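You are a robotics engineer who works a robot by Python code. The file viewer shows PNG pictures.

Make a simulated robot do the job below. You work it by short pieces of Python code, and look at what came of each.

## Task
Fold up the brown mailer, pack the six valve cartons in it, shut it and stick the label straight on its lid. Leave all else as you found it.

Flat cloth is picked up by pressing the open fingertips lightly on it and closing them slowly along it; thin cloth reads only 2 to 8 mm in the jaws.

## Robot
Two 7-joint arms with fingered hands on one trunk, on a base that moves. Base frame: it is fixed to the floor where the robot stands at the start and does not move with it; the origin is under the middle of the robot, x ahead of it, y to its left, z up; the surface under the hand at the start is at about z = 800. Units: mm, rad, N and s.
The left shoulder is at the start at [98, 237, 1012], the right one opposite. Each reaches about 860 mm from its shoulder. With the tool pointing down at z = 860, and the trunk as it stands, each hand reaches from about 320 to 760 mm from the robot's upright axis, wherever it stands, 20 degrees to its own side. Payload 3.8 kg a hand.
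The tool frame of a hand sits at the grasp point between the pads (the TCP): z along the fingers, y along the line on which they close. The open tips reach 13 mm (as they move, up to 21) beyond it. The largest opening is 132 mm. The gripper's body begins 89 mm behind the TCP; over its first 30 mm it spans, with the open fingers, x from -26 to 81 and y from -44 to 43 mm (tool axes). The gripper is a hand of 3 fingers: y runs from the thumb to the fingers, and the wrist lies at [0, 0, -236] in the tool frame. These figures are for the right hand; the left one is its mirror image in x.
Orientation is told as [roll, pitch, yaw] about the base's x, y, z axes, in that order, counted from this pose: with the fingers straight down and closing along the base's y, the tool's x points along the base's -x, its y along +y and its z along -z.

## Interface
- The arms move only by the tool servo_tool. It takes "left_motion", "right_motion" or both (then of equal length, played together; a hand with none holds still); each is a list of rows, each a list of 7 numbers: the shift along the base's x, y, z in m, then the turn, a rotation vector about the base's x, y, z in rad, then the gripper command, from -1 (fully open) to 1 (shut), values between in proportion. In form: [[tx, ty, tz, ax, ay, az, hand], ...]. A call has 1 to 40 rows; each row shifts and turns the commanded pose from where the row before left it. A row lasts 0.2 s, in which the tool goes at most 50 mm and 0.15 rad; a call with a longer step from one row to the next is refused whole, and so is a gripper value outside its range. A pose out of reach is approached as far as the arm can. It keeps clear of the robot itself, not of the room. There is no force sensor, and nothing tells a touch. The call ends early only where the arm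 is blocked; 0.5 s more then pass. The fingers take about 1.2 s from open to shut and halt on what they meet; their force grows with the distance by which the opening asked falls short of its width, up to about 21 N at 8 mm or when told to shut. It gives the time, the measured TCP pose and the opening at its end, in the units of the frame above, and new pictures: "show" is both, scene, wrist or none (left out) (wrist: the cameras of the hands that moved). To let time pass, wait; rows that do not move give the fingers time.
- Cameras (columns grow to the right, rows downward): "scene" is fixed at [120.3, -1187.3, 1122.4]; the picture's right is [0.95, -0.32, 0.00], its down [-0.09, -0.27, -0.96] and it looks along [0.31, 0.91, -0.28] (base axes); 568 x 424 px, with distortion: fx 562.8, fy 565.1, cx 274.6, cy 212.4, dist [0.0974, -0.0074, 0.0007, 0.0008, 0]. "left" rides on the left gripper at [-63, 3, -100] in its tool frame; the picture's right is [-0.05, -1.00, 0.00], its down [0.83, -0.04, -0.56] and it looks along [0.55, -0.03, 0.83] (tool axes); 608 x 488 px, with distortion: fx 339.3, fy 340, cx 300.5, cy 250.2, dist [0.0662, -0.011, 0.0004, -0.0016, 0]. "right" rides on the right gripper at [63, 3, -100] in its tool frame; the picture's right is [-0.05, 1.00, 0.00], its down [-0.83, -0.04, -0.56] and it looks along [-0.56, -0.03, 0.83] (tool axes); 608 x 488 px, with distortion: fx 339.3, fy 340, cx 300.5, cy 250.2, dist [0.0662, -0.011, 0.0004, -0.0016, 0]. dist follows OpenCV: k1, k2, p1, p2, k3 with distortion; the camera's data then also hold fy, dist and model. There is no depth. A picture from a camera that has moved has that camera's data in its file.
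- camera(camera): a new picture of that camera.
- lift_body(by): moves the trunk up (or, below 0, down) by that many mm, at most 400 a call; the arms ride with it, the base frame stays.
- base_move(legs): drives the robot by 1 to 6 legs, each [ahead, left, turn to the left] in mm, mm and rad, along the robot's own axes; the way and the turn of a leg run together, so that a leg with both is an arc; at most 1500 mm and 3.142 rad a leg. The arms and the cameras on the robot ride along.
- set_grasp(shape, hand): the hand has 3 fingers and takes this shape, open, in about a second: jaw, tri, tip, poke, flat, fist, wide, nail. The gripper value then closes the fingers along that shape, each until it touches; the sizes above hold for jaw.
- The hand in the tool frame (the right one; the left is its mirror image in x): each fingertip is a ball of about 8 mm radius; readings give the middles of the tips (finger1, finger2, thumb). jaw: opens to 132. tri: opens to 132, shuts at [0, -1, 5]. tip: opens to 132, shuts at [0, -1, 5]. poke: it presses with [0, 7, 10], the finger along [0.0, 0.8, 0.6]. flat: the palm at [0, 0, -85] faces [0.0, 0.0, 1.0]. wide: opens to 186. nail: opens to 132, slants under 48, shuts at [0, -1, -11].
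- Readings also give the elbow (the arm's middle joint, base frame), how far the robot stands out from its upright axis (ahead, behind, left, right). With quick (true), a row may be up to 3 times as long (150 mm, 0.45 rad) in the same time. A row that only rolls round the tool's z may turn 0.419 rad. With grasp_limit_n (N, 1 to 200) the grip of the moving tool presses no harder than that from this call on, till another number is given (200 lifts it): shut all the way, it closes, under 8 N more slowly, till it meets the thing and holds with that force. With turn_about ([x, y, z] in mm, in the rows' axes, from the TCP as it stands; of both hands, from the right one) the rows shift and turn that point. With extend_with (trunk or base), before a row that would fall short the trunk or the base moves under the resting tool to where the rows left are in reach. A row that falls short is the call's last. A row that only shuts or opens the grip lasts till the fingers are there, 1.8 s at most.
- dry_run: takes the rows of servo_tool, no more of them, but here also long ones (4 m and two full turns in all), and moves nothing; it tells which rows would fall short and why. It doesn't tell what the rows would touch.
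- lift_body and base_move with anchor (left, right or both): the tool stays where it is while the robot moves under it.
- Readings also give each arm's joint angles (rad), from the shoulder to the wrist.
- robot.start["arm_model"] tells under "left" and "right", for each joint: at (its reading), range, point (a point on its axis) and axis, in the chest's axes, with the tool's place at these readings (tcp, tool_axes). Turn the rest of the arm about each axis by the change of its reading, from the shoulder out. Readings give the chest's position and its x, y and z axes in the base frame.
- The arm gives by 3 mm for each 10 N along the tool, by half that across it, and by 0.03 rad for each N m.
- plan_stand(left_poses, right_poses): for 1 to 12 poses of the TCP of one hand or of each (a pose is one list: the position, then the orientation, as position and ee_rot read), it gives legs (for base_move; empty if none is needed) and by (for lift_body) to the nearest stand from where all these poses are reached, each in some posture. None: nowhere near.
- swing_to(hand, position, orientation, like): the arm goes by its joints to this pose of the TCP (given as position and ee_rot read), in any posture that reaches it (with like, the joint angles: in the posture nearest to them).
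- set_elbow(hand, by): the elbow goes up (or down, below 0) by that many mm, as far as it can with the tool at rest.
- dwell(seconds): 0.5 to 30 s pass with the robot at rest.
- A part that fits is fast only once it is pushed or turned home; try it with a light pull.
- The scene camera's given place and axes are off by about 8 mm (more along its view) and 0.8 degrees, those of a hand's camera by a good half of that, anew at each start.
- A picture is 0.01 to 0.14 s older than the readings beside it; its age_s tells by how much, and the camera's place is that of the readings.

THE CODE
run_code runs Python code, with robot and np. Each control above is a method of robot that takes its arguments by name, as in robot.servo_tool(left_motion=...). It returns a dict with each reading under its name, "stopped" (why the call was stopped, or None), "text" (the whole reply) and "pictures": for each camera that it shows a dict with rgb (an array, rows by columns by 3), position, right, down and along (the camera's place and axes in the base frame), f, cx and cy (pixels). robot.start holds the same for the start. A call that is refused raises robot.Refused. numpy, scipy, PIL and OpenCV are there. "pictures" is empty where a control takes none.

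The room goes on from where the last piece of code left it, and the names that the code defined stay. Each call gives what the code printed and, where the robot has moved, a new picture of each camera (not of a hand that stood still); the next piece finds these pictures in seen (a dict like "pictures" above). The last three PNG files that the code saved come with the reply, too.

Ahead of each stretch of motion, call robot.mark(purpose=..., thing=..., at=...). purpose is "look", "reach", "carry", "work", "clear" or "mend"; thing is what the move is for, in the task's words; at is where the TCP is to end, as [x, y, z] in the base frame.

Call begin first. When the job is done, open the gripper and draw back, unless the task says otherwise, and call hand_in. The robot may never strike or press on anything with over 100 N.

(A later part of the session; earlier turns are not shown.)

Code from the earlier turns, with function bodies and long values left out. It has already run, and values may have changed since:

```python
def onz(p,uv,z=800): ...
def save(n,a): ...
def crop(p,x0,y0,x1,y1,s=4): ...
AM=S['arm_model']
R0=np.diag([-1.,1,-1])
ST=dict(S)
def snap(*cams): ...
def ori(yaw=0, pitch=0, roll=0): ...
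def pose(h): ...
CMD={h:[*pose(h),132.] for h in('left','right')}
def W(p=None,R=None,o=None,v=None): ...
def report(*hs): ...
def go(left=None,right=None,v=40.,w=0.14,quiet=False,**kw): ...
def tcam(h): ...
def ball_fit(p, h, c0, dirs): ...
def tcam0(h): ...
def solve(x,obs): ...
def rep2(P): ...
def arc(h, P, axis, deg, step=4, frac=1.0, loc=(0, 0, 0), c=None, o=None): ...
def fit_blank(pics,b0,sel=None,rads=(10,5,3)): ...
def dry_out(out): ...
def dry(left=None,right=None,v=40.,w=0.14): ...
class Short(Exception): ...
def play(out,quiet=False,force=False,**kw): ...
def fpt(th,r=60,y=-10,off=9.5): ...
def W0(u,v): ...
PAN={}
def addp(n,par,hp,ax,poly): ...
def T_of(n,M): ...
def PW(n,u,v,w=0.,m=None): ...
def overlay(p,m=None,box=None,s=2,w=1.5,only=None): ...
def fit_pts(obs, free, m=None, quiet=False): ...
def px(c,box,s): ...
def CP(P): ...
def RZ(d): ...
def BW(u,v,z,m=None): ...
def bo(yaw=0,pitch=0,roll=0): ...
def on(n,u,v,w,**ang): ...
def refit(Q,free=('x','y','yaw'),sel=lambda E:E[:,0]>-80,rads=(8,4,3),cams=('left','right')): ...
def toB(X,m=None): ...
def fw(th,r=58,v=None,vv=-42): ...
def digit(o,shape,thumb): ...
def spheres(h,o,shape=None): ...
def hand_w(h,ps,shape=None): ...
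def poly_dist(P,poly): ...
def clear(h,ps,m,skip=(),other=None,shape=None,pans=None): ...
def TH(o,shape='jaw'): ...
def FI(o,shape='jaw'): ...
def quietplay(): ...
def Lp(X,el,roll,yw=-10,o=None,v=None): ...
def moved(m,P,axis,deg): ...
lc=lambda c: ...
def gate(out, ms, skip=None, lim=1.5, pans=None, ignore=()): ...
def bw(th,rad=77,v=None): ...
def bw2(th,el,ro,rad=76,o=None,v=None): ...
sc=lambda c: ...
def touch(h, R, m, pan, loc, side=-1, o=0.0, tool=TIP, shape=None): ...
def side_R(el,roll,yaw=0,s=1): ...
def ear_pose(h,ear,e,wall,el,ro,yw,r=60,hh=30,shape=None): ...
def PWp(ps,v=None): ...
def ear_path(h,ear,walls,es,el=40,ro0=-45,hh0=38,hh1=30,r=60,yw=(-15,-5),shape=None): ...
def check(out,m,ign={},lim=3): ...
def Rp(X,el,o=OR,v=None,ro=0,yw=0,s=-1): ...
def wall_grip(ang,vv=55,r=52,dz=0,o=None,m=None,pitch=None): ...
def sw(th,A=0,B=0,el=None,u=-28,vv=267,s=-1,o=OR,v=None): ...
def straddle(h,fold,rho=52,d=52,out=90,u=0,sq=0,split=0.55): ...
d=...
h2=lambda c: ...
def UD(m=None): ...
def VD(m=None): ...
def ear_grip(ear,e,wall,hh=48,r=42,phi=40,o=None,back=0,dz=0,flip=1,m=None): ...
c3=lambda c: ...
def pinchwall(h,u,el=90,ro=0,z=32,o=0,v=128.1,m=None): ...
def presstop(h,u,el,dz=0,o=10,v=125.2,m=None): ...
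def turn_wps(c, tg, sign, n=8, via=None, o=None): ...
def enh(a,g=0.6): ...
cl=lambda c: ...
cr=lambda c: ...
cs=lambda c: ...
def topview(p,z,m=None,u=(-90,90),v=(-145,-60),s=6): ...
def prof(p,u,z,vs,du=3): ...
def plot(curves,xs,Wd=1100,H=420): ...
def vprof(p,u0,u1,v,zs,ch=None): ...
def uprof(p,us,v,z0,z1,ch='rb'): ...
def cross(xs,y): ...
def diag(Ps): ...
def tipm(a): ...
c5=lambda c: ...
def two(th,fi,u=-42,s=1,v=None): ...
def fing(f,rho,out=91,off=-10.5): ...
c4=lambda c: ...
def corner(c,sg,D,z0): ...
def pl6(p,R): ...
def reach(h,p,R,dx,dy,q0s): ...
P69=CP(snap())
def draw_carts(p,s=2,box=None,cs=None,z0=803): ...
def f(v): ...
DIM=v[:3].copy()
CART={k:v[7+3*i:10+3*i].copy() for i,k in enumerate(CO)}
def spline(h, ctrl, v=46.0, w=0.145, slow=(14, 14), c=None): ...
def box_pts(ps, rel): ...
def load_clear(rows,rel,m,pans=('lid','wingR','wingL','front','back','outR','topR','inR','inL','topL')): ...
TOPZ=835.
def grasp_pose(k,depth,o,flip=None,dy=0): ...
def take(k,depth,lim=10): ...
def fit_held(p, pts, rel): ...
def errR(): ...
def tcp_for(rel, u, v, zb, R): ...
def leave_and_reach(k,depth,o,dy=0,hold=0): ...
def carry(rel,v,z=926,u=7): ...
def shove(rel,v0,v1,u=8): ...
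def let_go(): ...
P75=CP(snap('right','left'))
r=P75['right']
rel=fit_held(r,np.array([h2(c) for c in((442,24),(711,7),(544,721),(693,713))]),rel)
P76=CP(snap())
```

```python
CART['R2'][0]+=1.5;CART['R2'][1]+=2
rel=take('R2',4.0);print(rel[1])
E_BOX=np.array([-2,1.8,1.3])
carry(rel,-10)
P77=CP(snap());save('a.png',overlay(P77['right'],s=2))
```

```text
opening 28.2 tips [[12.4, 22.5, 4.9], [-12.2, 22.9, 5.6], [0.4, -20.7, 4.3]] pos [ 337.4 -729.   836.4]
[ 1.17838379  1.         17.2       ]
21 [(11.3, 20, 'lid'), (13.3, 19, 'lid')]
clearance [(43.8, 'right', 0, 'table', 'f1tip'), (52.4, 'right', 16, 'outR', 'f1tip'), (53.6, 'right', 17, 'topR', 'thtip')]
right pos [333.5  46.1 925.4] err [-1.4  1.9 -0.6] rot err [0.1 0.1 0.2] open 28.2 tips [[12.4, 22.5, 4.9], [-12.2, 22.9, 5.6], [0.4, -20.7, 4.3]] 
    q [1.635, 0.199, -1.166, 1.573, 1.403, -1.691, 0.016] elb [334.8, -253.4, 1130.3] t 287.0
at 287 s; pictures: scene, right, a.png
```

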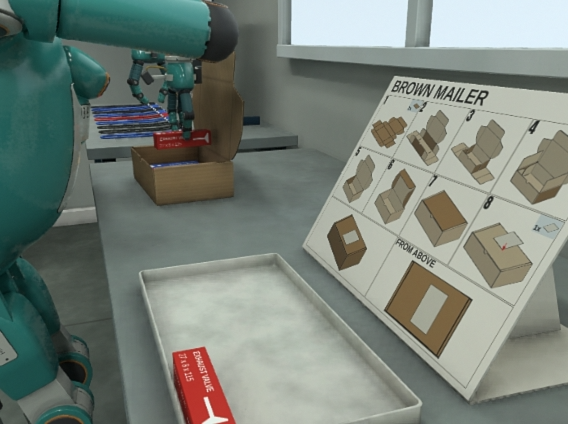

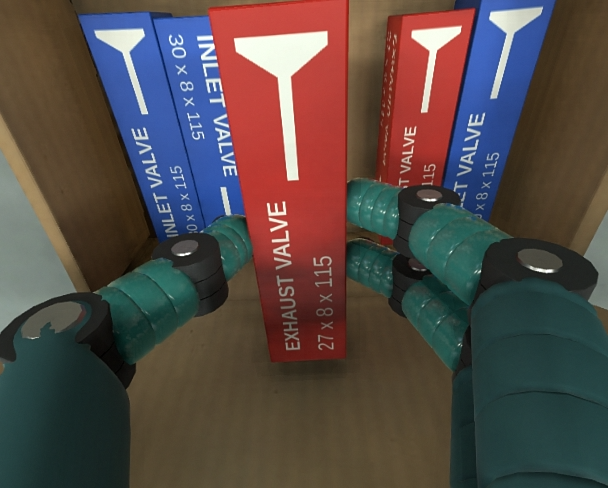

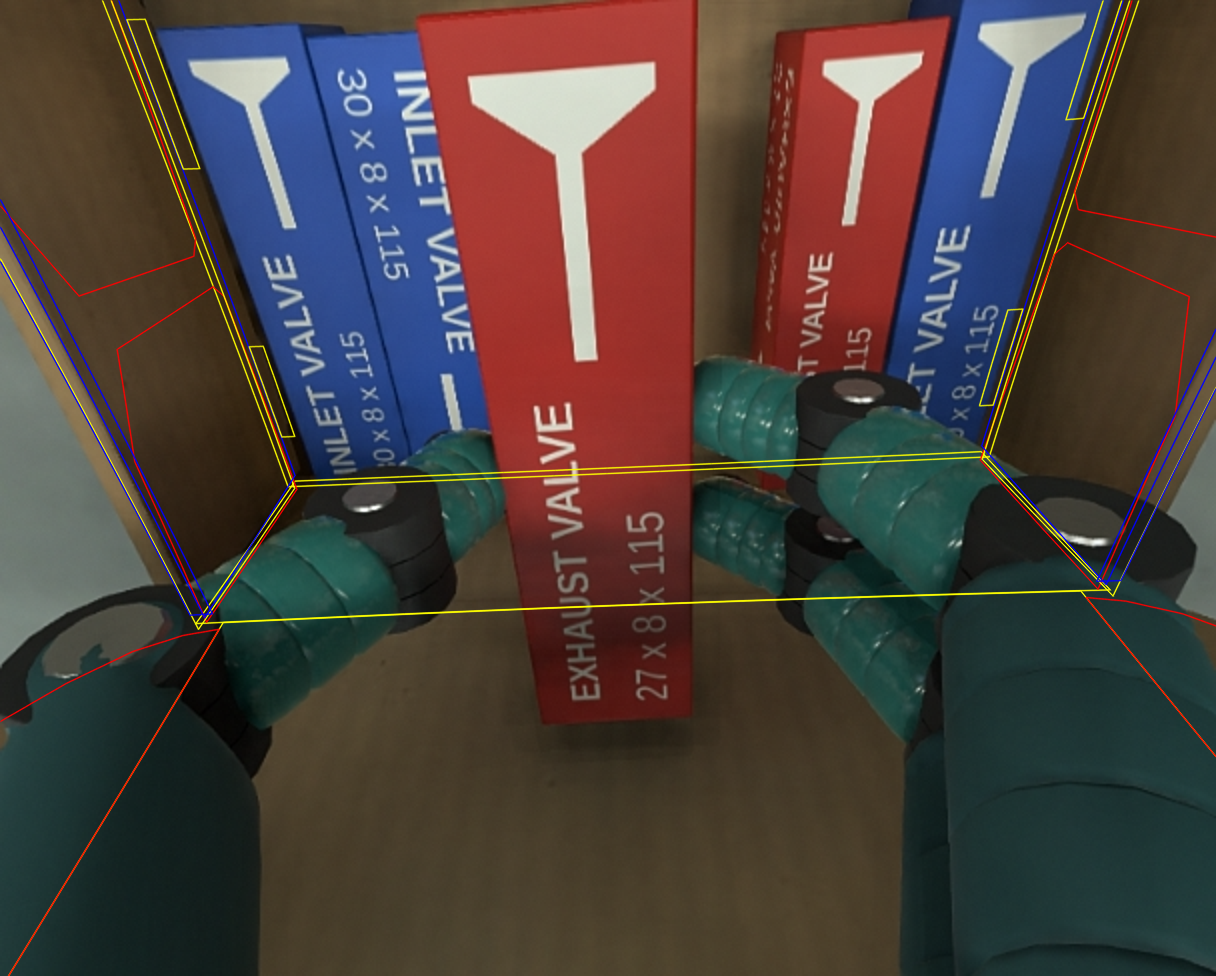

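```python
r=P77['right'];print([toB(onz(r,h2(c),835)[0]).round(1) for c in((158,30),(308,38),(804,31),(950,17),(1105,10))])
shove(rel,-14,-24,u=7)
let_go()
CART['R3'][0]-=1.2
g=leave_and_reach('R3',4.0,44,dy=1.5)
P78=CP(snap());save('a.png',draw_carts(P78['right'],z0=803.4,cs={k:CART[k] for k in('R3',)}));save('c.png',overlay(P78['left'],box=(100,230,400,488),s=3))
```

```text
[array([ -57. , -103.5,   35. ]), array([-54.9, -71.2,  35. ]), array([-51.3,  40.1,  35. ]), array([-51.6,  71.9,  35. ]), array([-50.3, 104.9,  35. ])]
at [  9.5 -24.6  49.2] err [-0.4  2.4  1.1]
clearance [(21.8, 'right', 19, 'table', 'f1tip'), (36.0, 'right', 18, 'table', 'f1tip'), (44.3, 'right', 0, 'outR', 'thtip')]
right pos [ 192.3 -774.3  835.3] err [-1.9  2.2  0.2] rot err [-0.2  0.1  0.1] open 43.6 tips [[12.3, 30.3, 5.9], [-11.8, 30.3, 5.0], [0.8, -30.0, 4.0]] 
    q [0.747, 2.009, -1.529, 1.504, 2.281, -0.757, -0.571] elb [27.2, -632.6, 1274.9] t 295.0
at 295 s; pictures: scene, right, a.png, c.png
```

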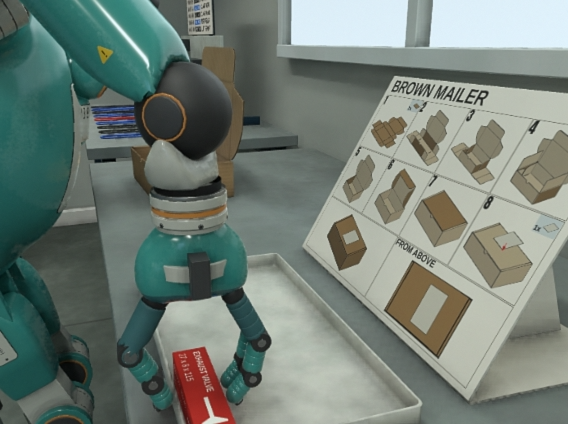

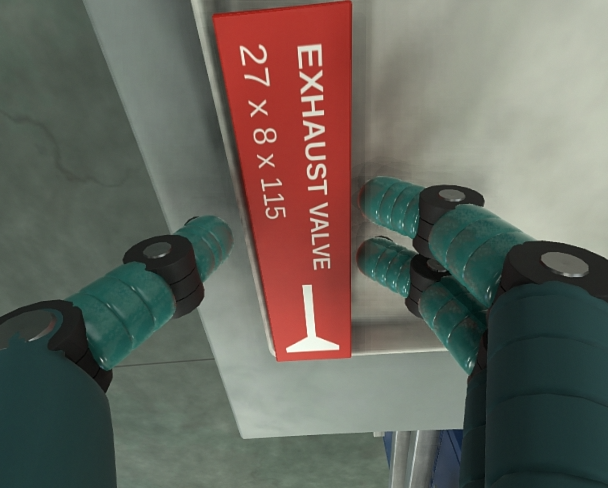

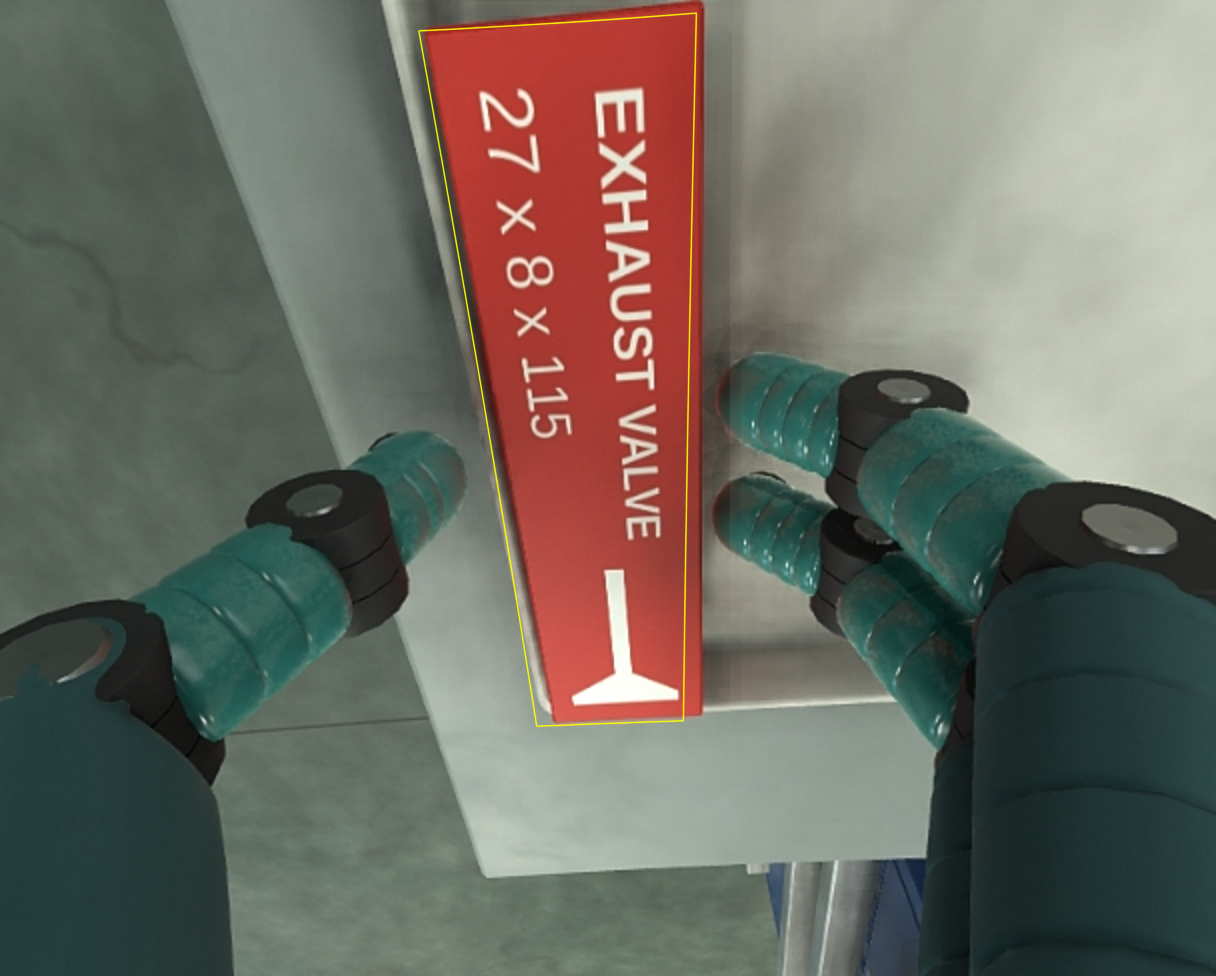

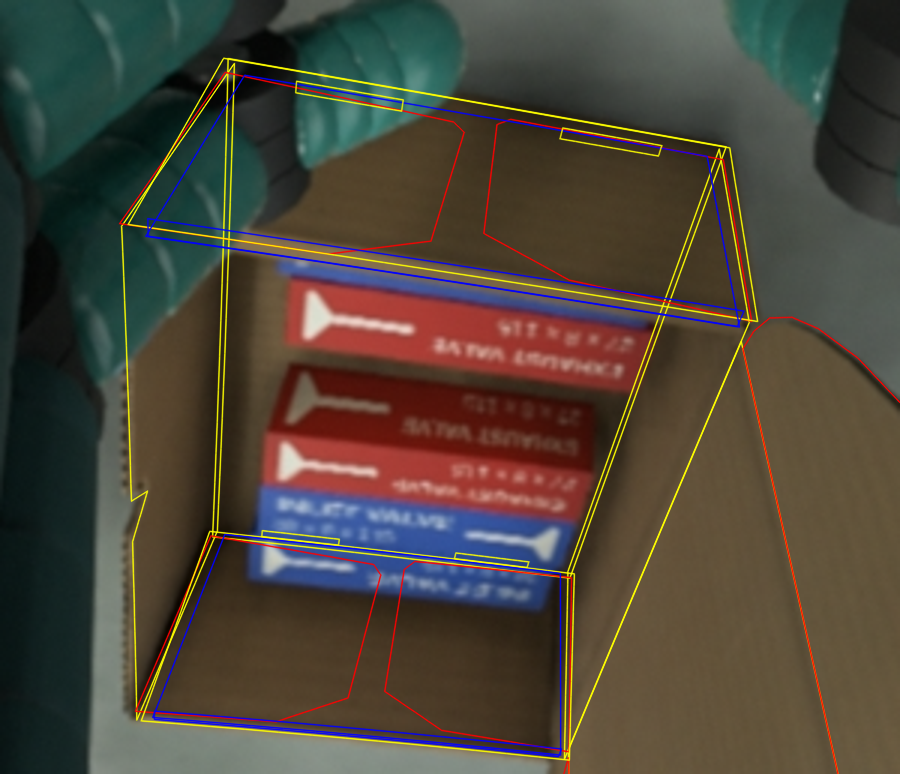

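```python
P=snap()
report()
import inspect
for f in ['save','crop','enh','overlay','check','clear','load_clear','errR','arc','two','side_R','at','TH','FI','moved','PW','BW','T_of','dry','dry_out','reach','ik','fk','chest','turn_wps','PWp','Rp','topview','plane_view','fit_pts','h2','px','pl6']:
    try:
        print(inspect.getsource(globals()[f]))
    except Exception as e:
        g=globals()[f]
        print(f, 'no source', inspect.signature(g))
from PIL import Image
Image.fromarray(P['right']['rgb']).resize((1216,976),Image.LANCZOS).save('r.png')
Image.fromarray(P['left']['rgb']).resize((1216,976),Image.LANCZOS).save('l.png')
Image.fromarray(P['scene']['rgb']).resize((1136,848),Image.LANCZOS).save('s.png')
```

```text
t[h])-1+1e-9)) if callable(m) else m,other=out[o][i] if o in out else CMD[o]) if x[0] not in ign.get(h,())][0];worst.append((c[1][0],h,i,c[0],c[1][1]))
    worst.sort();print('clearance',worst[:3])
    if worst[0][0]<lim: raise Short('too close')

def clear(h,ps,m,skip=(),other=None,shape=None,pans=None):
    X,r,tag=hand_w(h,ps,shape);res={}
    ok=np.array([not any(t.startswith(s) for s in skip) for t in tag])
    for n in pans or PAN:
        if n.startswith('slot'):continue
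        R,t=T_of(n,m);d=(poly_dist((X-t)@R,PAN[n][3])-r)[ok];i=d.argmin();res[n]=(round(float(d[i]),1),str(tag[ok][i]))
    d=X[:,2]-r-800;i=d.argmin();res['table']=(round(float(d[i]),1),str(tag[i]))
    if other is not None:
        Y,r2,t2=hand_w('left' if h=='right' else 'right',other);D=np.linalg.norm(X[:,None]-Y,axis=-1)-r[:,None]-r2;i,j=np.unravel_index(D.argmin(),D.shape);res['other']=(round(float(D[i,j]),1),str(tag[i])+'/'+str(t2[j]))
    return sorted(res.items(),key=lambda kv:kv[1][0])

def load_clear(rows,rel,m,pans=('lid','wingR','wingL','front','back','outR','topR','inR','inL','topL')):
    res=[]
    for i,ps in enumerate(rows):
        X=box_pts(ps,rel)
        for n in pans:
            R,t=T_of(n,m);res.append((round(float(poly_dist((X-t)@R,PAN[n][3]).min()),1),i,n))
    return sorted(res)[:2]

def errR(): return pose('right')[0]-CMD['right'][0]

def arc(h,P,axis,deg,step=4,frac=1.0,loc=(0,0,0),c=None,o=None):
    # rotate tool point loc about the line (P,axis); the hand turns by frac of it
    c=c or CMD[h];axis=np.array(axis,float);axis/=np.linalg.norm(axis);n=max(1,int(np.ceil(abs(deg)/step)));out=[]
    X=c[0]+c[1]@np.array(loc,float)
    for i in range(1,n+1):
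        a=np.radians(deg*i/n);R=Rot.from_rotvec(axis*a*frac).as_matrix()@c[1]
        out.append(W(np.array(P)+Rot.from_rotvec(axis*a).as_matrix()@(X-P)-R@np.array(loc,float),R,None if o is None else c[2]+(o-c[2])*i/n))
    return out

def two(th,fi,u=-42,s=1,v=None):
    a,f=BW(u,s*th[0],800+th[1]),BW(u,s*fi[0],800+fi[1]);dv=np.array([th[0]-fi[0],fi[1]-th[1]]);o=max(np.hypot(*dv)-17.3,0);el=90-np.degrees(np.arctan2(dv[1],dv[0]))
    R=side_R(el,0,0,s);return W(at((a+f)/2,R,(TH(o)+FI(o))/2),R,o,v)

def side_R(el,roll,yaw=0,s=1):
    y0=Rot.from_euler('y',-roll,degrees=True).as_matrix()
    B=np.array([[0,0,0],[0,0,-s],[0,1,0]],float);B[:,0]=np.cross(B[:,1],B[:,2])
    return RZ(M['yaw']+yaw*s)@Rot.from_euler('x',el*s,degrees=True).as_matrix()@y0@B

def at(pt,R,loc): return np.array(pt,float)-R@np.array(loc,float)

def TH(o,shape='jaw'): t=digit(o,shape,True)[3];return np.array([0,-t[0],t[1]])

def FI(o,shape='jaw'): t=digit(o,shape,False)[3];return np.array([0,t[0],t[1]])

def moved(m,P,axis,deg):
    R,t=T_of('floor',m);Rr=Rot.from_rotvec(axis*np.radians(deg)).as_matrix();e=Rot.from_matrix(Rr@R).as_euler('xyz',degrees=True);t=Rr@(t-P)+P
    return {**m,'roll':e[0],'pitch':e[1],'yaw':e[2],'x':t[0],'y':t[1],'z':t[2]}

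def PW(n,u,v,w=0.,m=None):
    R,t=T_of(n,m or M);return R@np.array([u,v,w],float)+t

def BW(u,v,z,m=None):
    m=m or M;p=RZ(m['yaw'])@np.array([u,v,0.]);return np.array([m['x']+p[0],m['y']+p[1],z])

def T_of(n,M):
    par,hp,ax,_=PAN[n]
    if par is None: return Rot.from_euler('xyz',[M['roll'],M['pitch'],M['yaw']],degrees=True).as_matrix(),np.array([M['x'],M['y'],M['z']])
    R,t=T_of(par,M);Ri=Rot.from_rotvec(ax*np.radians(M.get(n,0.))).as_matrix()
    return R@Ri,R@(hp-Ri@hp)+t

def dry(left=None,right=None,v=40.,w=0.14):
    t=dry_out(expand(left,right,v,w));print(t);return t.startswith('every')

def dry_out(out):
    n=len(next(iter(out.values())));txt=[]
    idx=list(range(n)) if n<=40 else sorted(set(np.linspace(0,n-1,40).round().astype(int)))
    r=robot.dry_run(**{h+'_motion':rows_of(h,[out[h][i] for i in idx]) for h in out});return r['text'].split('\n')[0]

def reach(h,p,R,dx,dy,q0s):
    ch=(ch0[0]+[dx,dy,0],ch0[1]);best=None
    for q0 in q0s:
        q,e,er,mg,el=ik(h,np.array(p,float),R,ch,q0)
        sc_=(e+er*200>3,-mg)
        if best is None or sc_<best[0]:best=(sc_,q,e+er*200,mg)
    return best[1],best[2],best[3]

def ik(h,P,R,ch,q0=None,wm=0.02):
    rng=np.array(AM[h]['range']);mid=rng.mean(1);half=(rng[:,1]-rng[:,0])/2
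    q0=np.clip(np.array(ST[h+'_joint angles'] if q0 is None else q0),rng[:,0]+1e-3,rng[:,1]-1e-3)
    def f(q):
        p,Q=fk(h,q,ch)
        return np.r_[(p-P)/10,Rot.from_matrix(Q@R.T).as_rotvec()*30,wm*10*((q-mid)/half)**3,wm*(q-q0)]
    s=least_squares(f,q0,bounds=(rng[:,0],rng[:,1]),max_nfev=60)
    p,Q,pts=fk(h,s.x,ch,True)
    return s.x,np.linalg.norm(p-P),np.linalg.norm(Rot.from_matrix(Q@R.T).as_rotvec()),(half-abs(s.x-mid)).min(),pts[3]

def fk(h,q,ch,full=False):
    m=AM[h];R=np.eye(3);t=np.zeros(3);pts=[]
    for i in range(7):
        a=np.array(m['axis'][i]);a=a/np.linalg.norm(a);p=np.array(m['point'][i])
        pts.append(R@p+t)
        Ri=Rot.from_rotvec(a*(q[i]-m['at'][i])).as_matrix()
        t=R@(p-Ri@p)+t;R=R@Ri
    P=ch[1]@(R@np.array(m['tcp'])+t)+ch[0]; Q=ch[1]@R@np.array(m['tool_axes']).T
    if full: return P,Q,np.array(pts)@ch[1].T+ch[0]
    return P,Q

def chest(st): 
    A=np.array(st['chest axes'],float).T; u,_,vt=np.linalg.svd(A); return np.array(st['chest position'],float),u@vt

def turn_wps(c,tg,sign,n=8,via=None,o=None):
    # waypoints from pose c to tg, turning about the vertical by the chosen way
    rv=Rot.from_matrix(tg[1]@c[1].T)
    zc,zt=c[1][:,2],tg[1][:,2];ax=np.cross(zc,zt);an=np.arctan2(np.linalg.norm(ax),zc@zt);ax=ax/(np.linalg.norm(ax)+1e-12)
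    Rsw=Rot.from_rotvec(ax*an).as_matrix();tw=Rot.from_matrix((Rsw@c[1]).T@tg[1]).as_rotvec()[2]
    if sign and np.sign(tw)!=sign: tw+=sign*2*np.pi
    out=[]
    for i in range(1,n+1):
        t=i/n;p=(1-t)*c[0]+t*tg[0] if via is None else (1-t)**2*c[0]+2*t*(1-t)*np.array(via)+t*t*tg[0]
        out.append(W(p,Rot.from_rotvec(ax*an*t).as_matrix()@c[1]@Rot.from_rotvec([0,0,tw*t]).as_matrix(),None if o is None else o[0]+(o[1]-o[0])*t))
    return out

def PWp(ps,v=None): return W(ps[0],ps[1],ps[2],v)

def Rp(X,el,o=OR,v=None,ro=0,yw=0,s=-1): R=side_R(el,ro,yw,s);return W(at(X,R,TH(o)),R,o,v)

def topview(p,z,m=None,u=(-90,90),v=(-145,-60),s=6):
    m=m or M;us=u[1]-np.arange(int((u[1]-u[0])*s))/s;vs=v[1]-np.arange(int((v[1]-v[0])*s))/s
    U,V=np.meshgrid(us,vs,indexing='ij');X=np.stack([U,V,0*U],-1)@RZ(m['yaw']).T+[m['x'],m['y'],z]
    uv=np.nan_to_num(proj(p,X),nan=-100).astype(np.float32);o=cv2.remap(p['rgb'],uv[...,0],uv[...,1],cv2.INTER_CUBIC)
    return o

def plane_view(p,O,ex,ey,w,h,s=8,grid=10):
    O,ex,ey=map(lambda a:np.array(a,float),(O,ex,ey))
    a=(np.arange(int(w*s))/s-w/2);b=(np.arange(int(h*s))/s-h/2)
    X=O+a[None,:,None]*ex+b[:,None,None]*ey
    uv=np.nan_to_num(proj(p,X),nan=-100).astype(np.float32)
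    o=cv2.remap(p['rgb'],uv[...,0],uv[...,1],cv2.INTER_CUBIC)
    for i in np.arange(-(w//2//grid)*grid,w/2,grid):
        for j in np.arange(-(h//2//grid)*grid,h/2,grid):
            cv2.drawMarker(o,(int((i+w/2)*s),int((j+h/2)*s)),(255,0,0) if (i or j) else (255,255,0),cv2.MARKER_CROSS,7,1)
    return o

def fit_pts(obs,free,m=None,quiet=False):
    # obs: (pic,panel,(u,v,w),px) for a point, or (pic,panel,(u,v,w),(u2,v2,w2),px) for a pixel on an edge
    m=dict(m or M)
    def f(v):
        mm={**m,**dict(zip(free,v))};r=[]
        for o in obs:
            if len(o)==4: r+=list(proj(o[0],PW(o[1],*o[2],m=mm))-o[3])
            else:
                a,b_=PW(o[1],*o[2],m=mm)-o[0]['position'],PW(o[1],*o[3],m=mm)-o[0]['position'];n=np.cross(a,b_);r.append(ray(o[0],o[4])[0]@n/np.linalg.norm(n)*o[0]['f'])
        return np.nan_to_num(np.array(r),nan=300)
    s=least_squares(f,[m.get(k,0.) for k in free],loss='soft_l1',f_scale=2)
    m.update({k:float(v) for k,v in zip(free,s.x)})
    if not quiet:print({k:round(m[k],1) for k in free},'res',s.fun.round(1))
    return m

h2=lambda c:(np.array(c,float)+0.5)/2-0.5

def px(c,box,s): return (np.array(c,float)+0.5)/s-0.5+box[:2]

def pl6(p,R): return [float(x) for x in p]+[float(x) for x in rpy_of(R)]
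at 295 s; pictures: r.png, l.png, s.png
```

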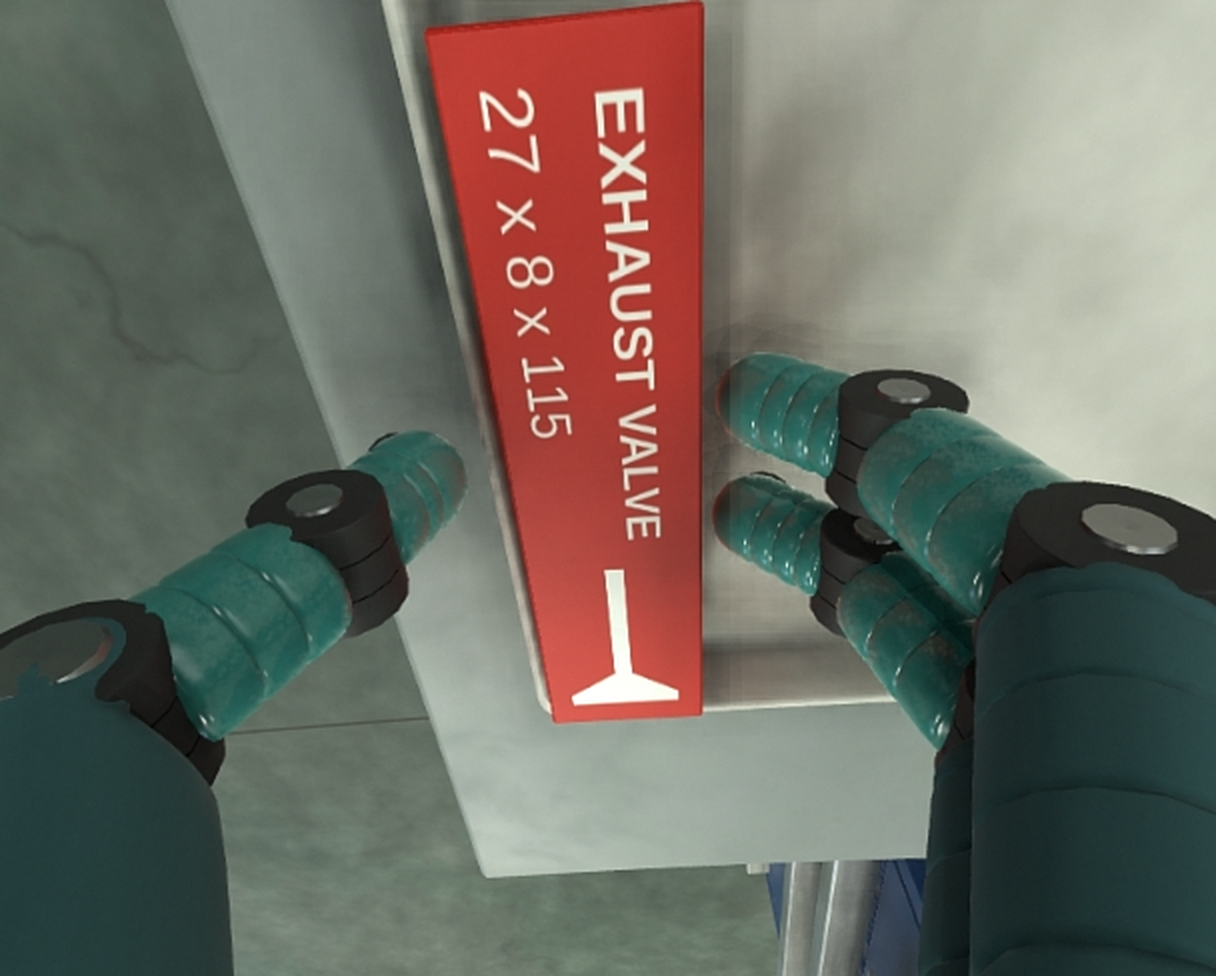

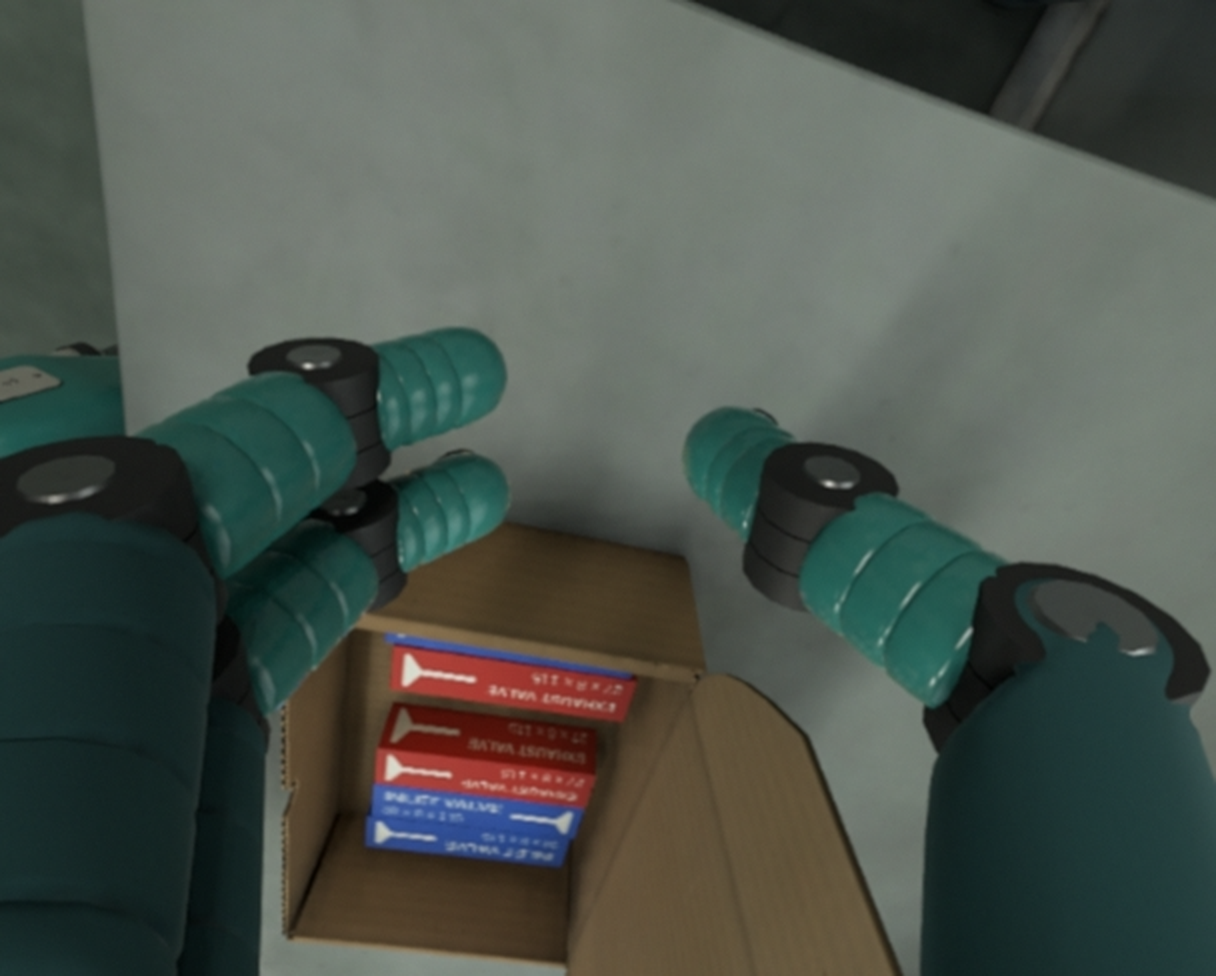

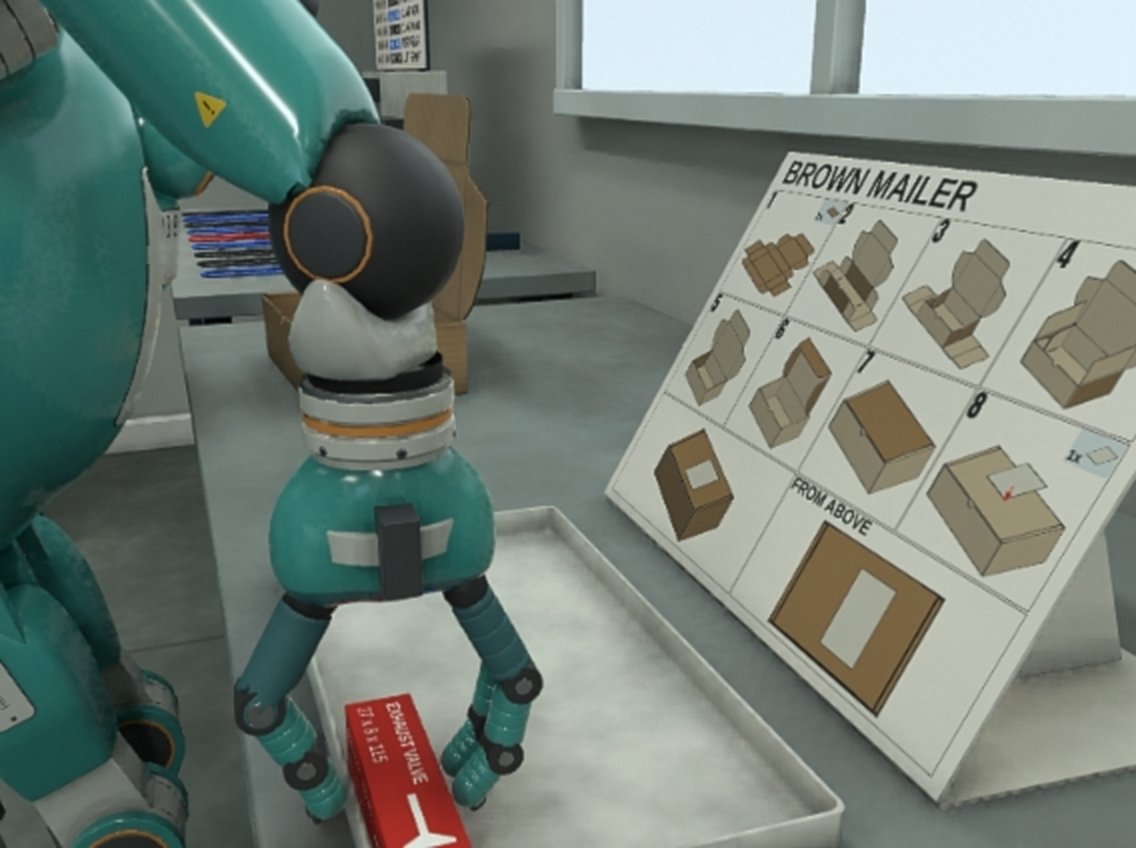

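```python
CART['R3'][0]+=2
robot.mark(purpose='reach',thing='valve carton',at=[194,-775,835])
CMD_=CMD['right'][0]+[1.5,0,0]
go(right=[W(CMD_,o=0)],quiet=True,grasp_limit_n=10)
p,R=pose('right')
print(ST['right_opening'],ST['right_fingertips'],p)
if ST['right_opening']>33:
    rel=take('R3',4.0)
else:
    c=CART['R3'];t=np.mean([np.mean(ST['right_fingertips'][:2],0),ST['right_fingertips'][2]],0)
    rel=(R.T@ori(c[2]-180)@R0.T,np.array([R[:,0]@([c[0],c[1],0]-p*[1,1,0]),t[1],p[2]-(TOPZ-DIM[2]/2)]))
print(rel)
assert 26<ST['right_opening']<34
carry(rel,16)
```

```text
27.8 [[11.4, 22.0, 5.1], [-11.8, 22.7, 4.9], [-0.6, -22.5, 3.7]] [ 194.  -773.2  835.5]
(array([[-0.99999441, -0.00147561, -0.003     ],
       [-0.00146961,  0.99999692, -0.00199999],
       [ 0.00300294, -0.00199557, -0.9999935 ]]), array([-2.04227093, -0.075     , 16.3       ]))
22 [(11.4, 21, 'lid'), (13.0, 20, 'lid')]
clearance [(44.4, 'right', 0, 'table', 'f1tip'), (52.6, 'right', 17, 'topR', 'f1tip'), (56.8, 'right', 21, 'lid', 'f2tip')]
right pos [328.7  74.2 924.3] err [-0.7  3.3 -1.7] rot err [-0.   0.2  0.2] open 27.5 tips [[11.4, 22.0, 5.1], [-11.8, 22.7, 4.9], [0.5, -21.7, 3.8]] 
    q [1.695, 0.126, -1.201, 1.475, 1.431, -1.651, 0.014] elb [329.9, -222.2, 1143.5] t 301.4
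at 301 s; pictures: scene, right
```

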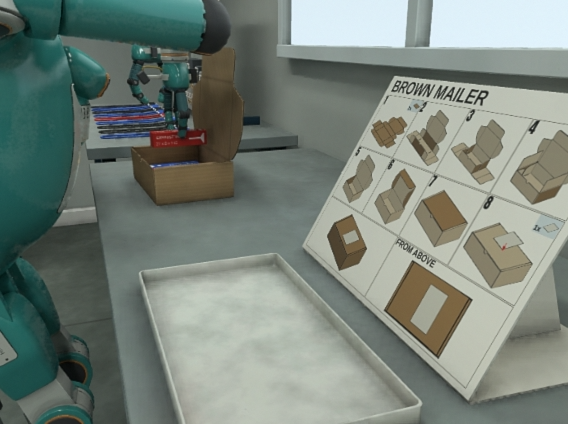

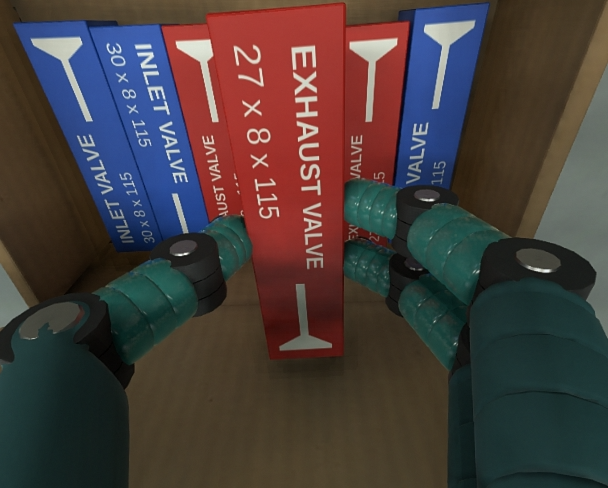

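```python
p=seen['right']
pts=np.array([[208,15],[344.5,4],[269,358],[341.5,355]],float)
rel2=fit_held(p,pts,rel)
print(rel2[1])
# neighbours' near top corners
for nm,c in [('redR -',(163,27)),('redL near +',(410,25)),('redL near - (hidden?)',(346,28)),('blueL',(414,10)),('blueL+',(488,4))]:
    print(nm,toB(onz(p,c,835.0)).round(1))
P_,R=pose('right');print('carton centre',toB(P_+R@rel2[1]).round(1))
l=snap('left')['left']
Image.fromarray(l['rgb']).crop((130,250,450,488)).resize((1280,952),Image.LANCZOS).save('l.png')
```

```text
held [ 3.4 -2.8 11.1] [ 0.1  0.5 -0.6] res 0.6
[ 3.36859565 -2.83968407 11.06350539]
redR - [[-55.7 -44.4  35. ]]
redL near + [[-51.2  69.5  35. ]]
redL near - (hidden?) [[-51.9  40.1  35. ]]
blueL [[-56.6  70.5  35. ]]
blueL+ [[-56.5 102.8  35. ]]
carton centre [  3.   14.6 113.2]
at 301 s; pictures: l.png
```

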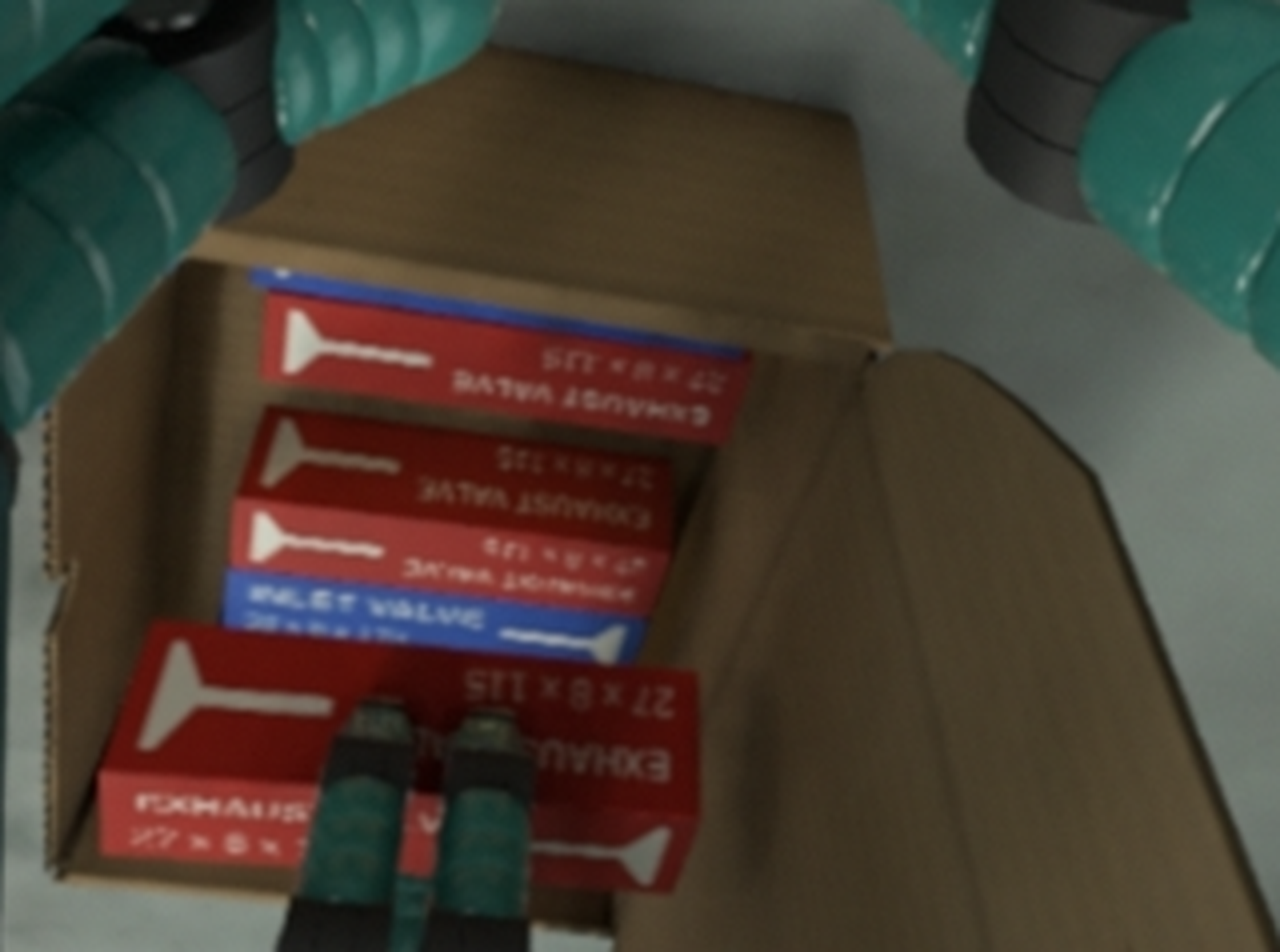

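```python
shove(rel,15,15,u=8)
s1=snap('left','right')
let_go()
s2=snap('left','right')
im=np.hstack([s1['left']['rgb'][250:488,130:450],s2['left']['rgb'][250:488,130:450]])
Image.fromarray(im).resize((1600,595),Image.LANCZOS).save('l.png')
```

```text
at [ 5.2 15.5 50. ] err [-2.2  2.9  1.3]
at 304 s; pictures: scene, right, l.png
```

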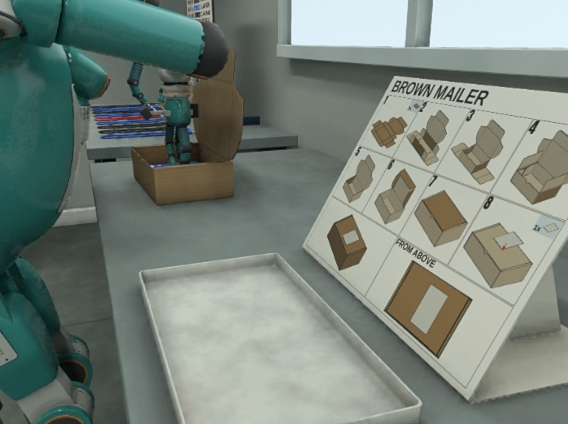

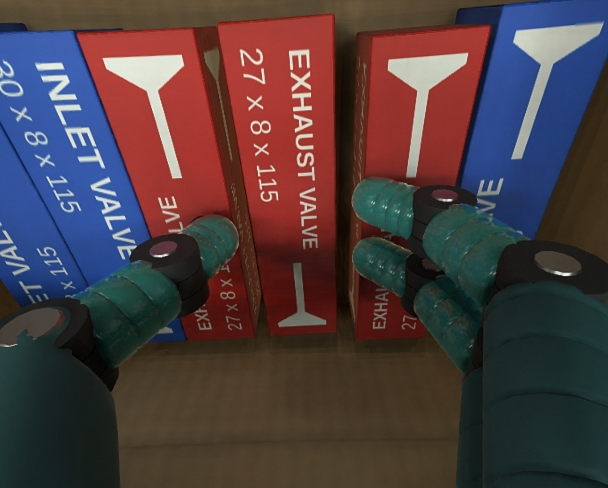

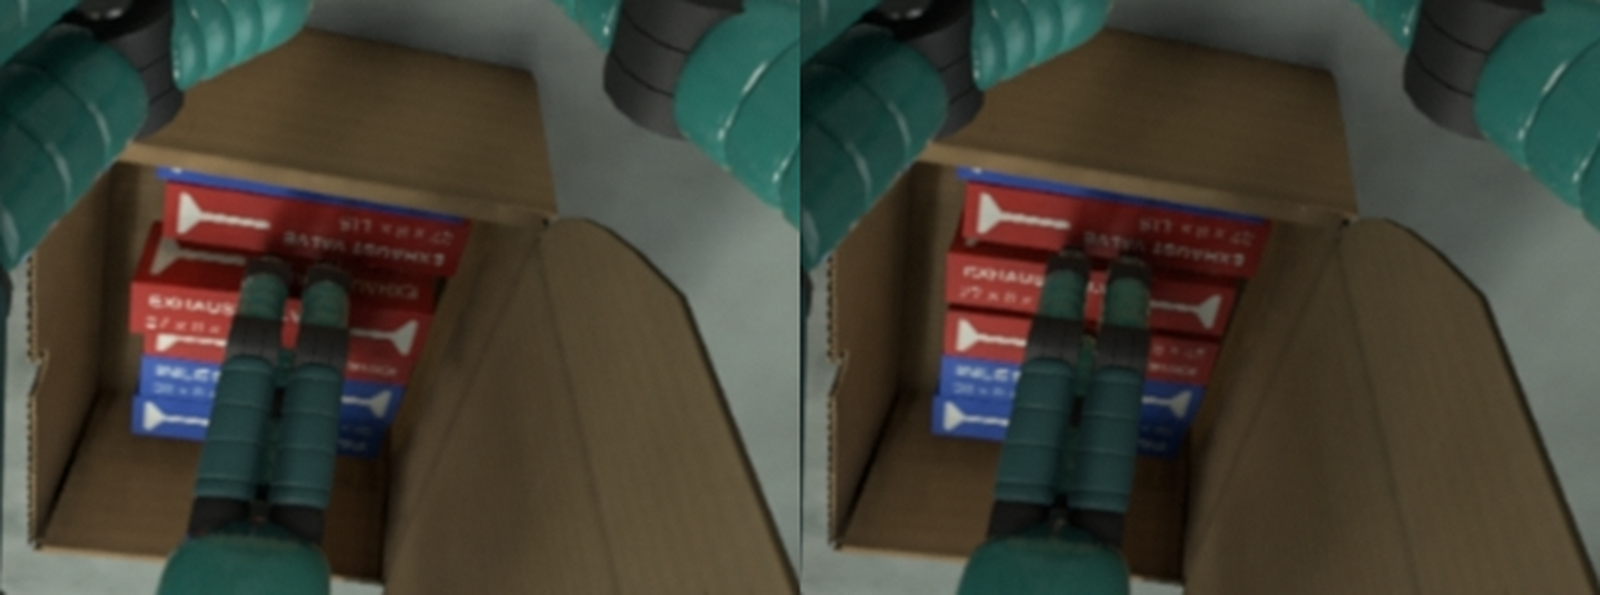

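```python
for n in ['floor','front','back','lid','tuck','wingL','wingR','inL','topL','outL']:
    print(n,PAN[n][0],PAN[n][1],PAN[n][2],np.round(PAN[n][3],1).tolist())
report()
print({k:v for k,v in ST.items() if 'base' in k or 'chest' in k or 'trunk' in k or 'stand' in k})
print(ST.keys())
print({h:np.round(AM[h]['range'],2).tolist() for h in AM})
```

```text
floor None [0. 0. 0.] [1. 0. 0.] [[-81.2, -131.0, 0.0], [81.2, -131.0, 0.0], [81.2, 131.0, 0.0], [-81.2, 131.0, 0.0]]
front floor [-81.2   0.    0. ] [0. 1. 0.] [[-81.2, -128.5, 0.0], [-156.6, -128.5, 0.0], [-156.6, -11.0, 0.0], [-146.0, 0.0, 0.0], [-156.6, 11.0, 0.0], [-156.6, 128.5, 0.0], [-81.2, 128.5, 0.0]]
back floor [81.2  0.   0. ] [ 0. -1.  0.] [[81.2, -128.5, 0.0], [156.5, -128.5, 0.0], [156.5, 128.5, 0.0], [81.2, 128.5, 0.0]]
lid back [156.5   0.    0. ] [ 0. -1.  0.] [[156.5, -120.8, 0.0], [316.3, -120.8, 0.0], [316.3, 120.8, 0.0], [156.5, 120.8, 0.0]]
tuck lid [316.3   0.    0. ] [ 0. -1.  0.] [[316.3, -115.5, 0.0], [368.0, -115.0, 0.0], [381.0, -108.0, 0.0], [386.0, -96.0, 0.0], [386.0, 96.0, 0.0], [381.0, 108.0, 0.0], [368.0, 115.0, 0.0], [316.3, 115.5, 0.0]]
wingL lid [  0.  120.8   0. ] [1. 0. 0.] [[159.0, 120.8, 0.0], [160.7, 130.0, 0.0], [165.7, 141.0, 0.0], [175.5, 152.5, 0.0], [188.0, 163.0, 0.0], [206.0, 175.0, 0.0], [227.0, 185.7, 0.0], [286.5, 185.7, 0.0], [310.0, 120.8, 0.0]]
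wingR lid [   0.  -120.8    0. ] [-1.  0.  0.] [[159.0, -120.8, 0.0], [160.7, -130.0, 0.0], [165.7, -141.0, 0.0], [175.5, -152.5, 0.0], [188.0, -163.0, 0.0], [206.0, -175.0, 0.0], [227.0, -185.7, 0.0], [286.5, -185.7, 0.0], [310.0, -120.8, 0.0]]
inL topL [  0. 213.   0.] [1. 0. 0.] [[-78.8, 213.0, 0.0], [-75.8, 286.0, 0.0], [75.8, 286.0, 0.0], [78.8, 213.0, 0.0]]
topL outL [  0.  206.8   0. ] [1. 0. 0.] [[-78.8, 206.8, 0.0], [-78.8, 213.0, 0.0], [78.8, 213.0, 0.0], [78.8, 206.8, 0.0]]
outL floor [  0.  131.2   0. ] [1. 0. 0.] [[-83.0, 131.2, 0.0], [-83.0, 206.8, 0.0], [83.0, 206.8, 0.0], [83.0, 131.2, 0.0]]
left pos [308.3 331.8 974.1] err [0.6 0.7 0.8] rot err [0. 0. 0.] open 30.0 tips [[-12.0, 23.1, 5.7], [11.5, 23.4, 4.9], [0.1, -23.2, 3.2]] 
    q [0.559, 1.957, -0.436, 2.152, -1.295, 1.307, 0.799] elb [49.7, 459.7, 1282.1] t 304.1
right pos [327.9  71.9 850.5] err [-2.   2.6  1.8] rot err [0.1 0.1 0.2] open 38.6 tips [[12.1, 27.5, 4.9], [-11.7, 27.9, 5.8], [-0.7, -29.0, 3.9]] 
    q [1.593, 0.101, -1.319, 1.443, 1.337, -1.534, -0.005] elb [321.9, -226.2, 1105.9] t 304.1
{'trunk travel left (down, up)': [-464.0, 17.0], 'stands out': [419.0, 280.0, 619.0, 314.0], 'chest position': [-21.3, -82.7, 1168.3], 'chest axes': [[0.979, 0.0028, -0.2038], [-0.0028, 1.0, 0.0], [0.2038, 0.0006, 0.979]]}
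dict_keys(['stopped', 'text', 't', 'left_position', 'left_ee_rot', 'left_opening', 'left_shape', 'left_fingertips', 'left_joint angles', 'left_elbow', 'right_position', 'right_ee_rot', 'right_opening', 'right_shape', 'right_fingertips', 'right_joint angles', 'right_elbow', 'trunk travel left (down, up)', 'robot x, y, heading', 'stands out', 'chest position', 'chest axes', 'pictures', 'arm_model', "left joints allow a turn about the tool's z of", "right joints allow a turn about the tool's z of", 'right hand out of reach, approached as far as the arm can', 'stopped in row 11 (right hand)', 'stopped in row 6 (left hand)', 'stopped in row 9 (left hand)'])
{'left': [[-1.15, 2.97], [-0.4, 2.57], [-2.57, 2.57], [0.03, 2.51], [-2.86, 2.86], [-2.01, 2.01], [-3.0, 3.0]], 'right': [[-1.15, 2.97], [-0.4, 2.57], [-2.57, 2.57], [0.03, 2.51], [-2.86, 2.86], [-2.01, 2.01], [-3.0, 3.0]]}
at 304 s; pictures: none, as the robot has not moved
```

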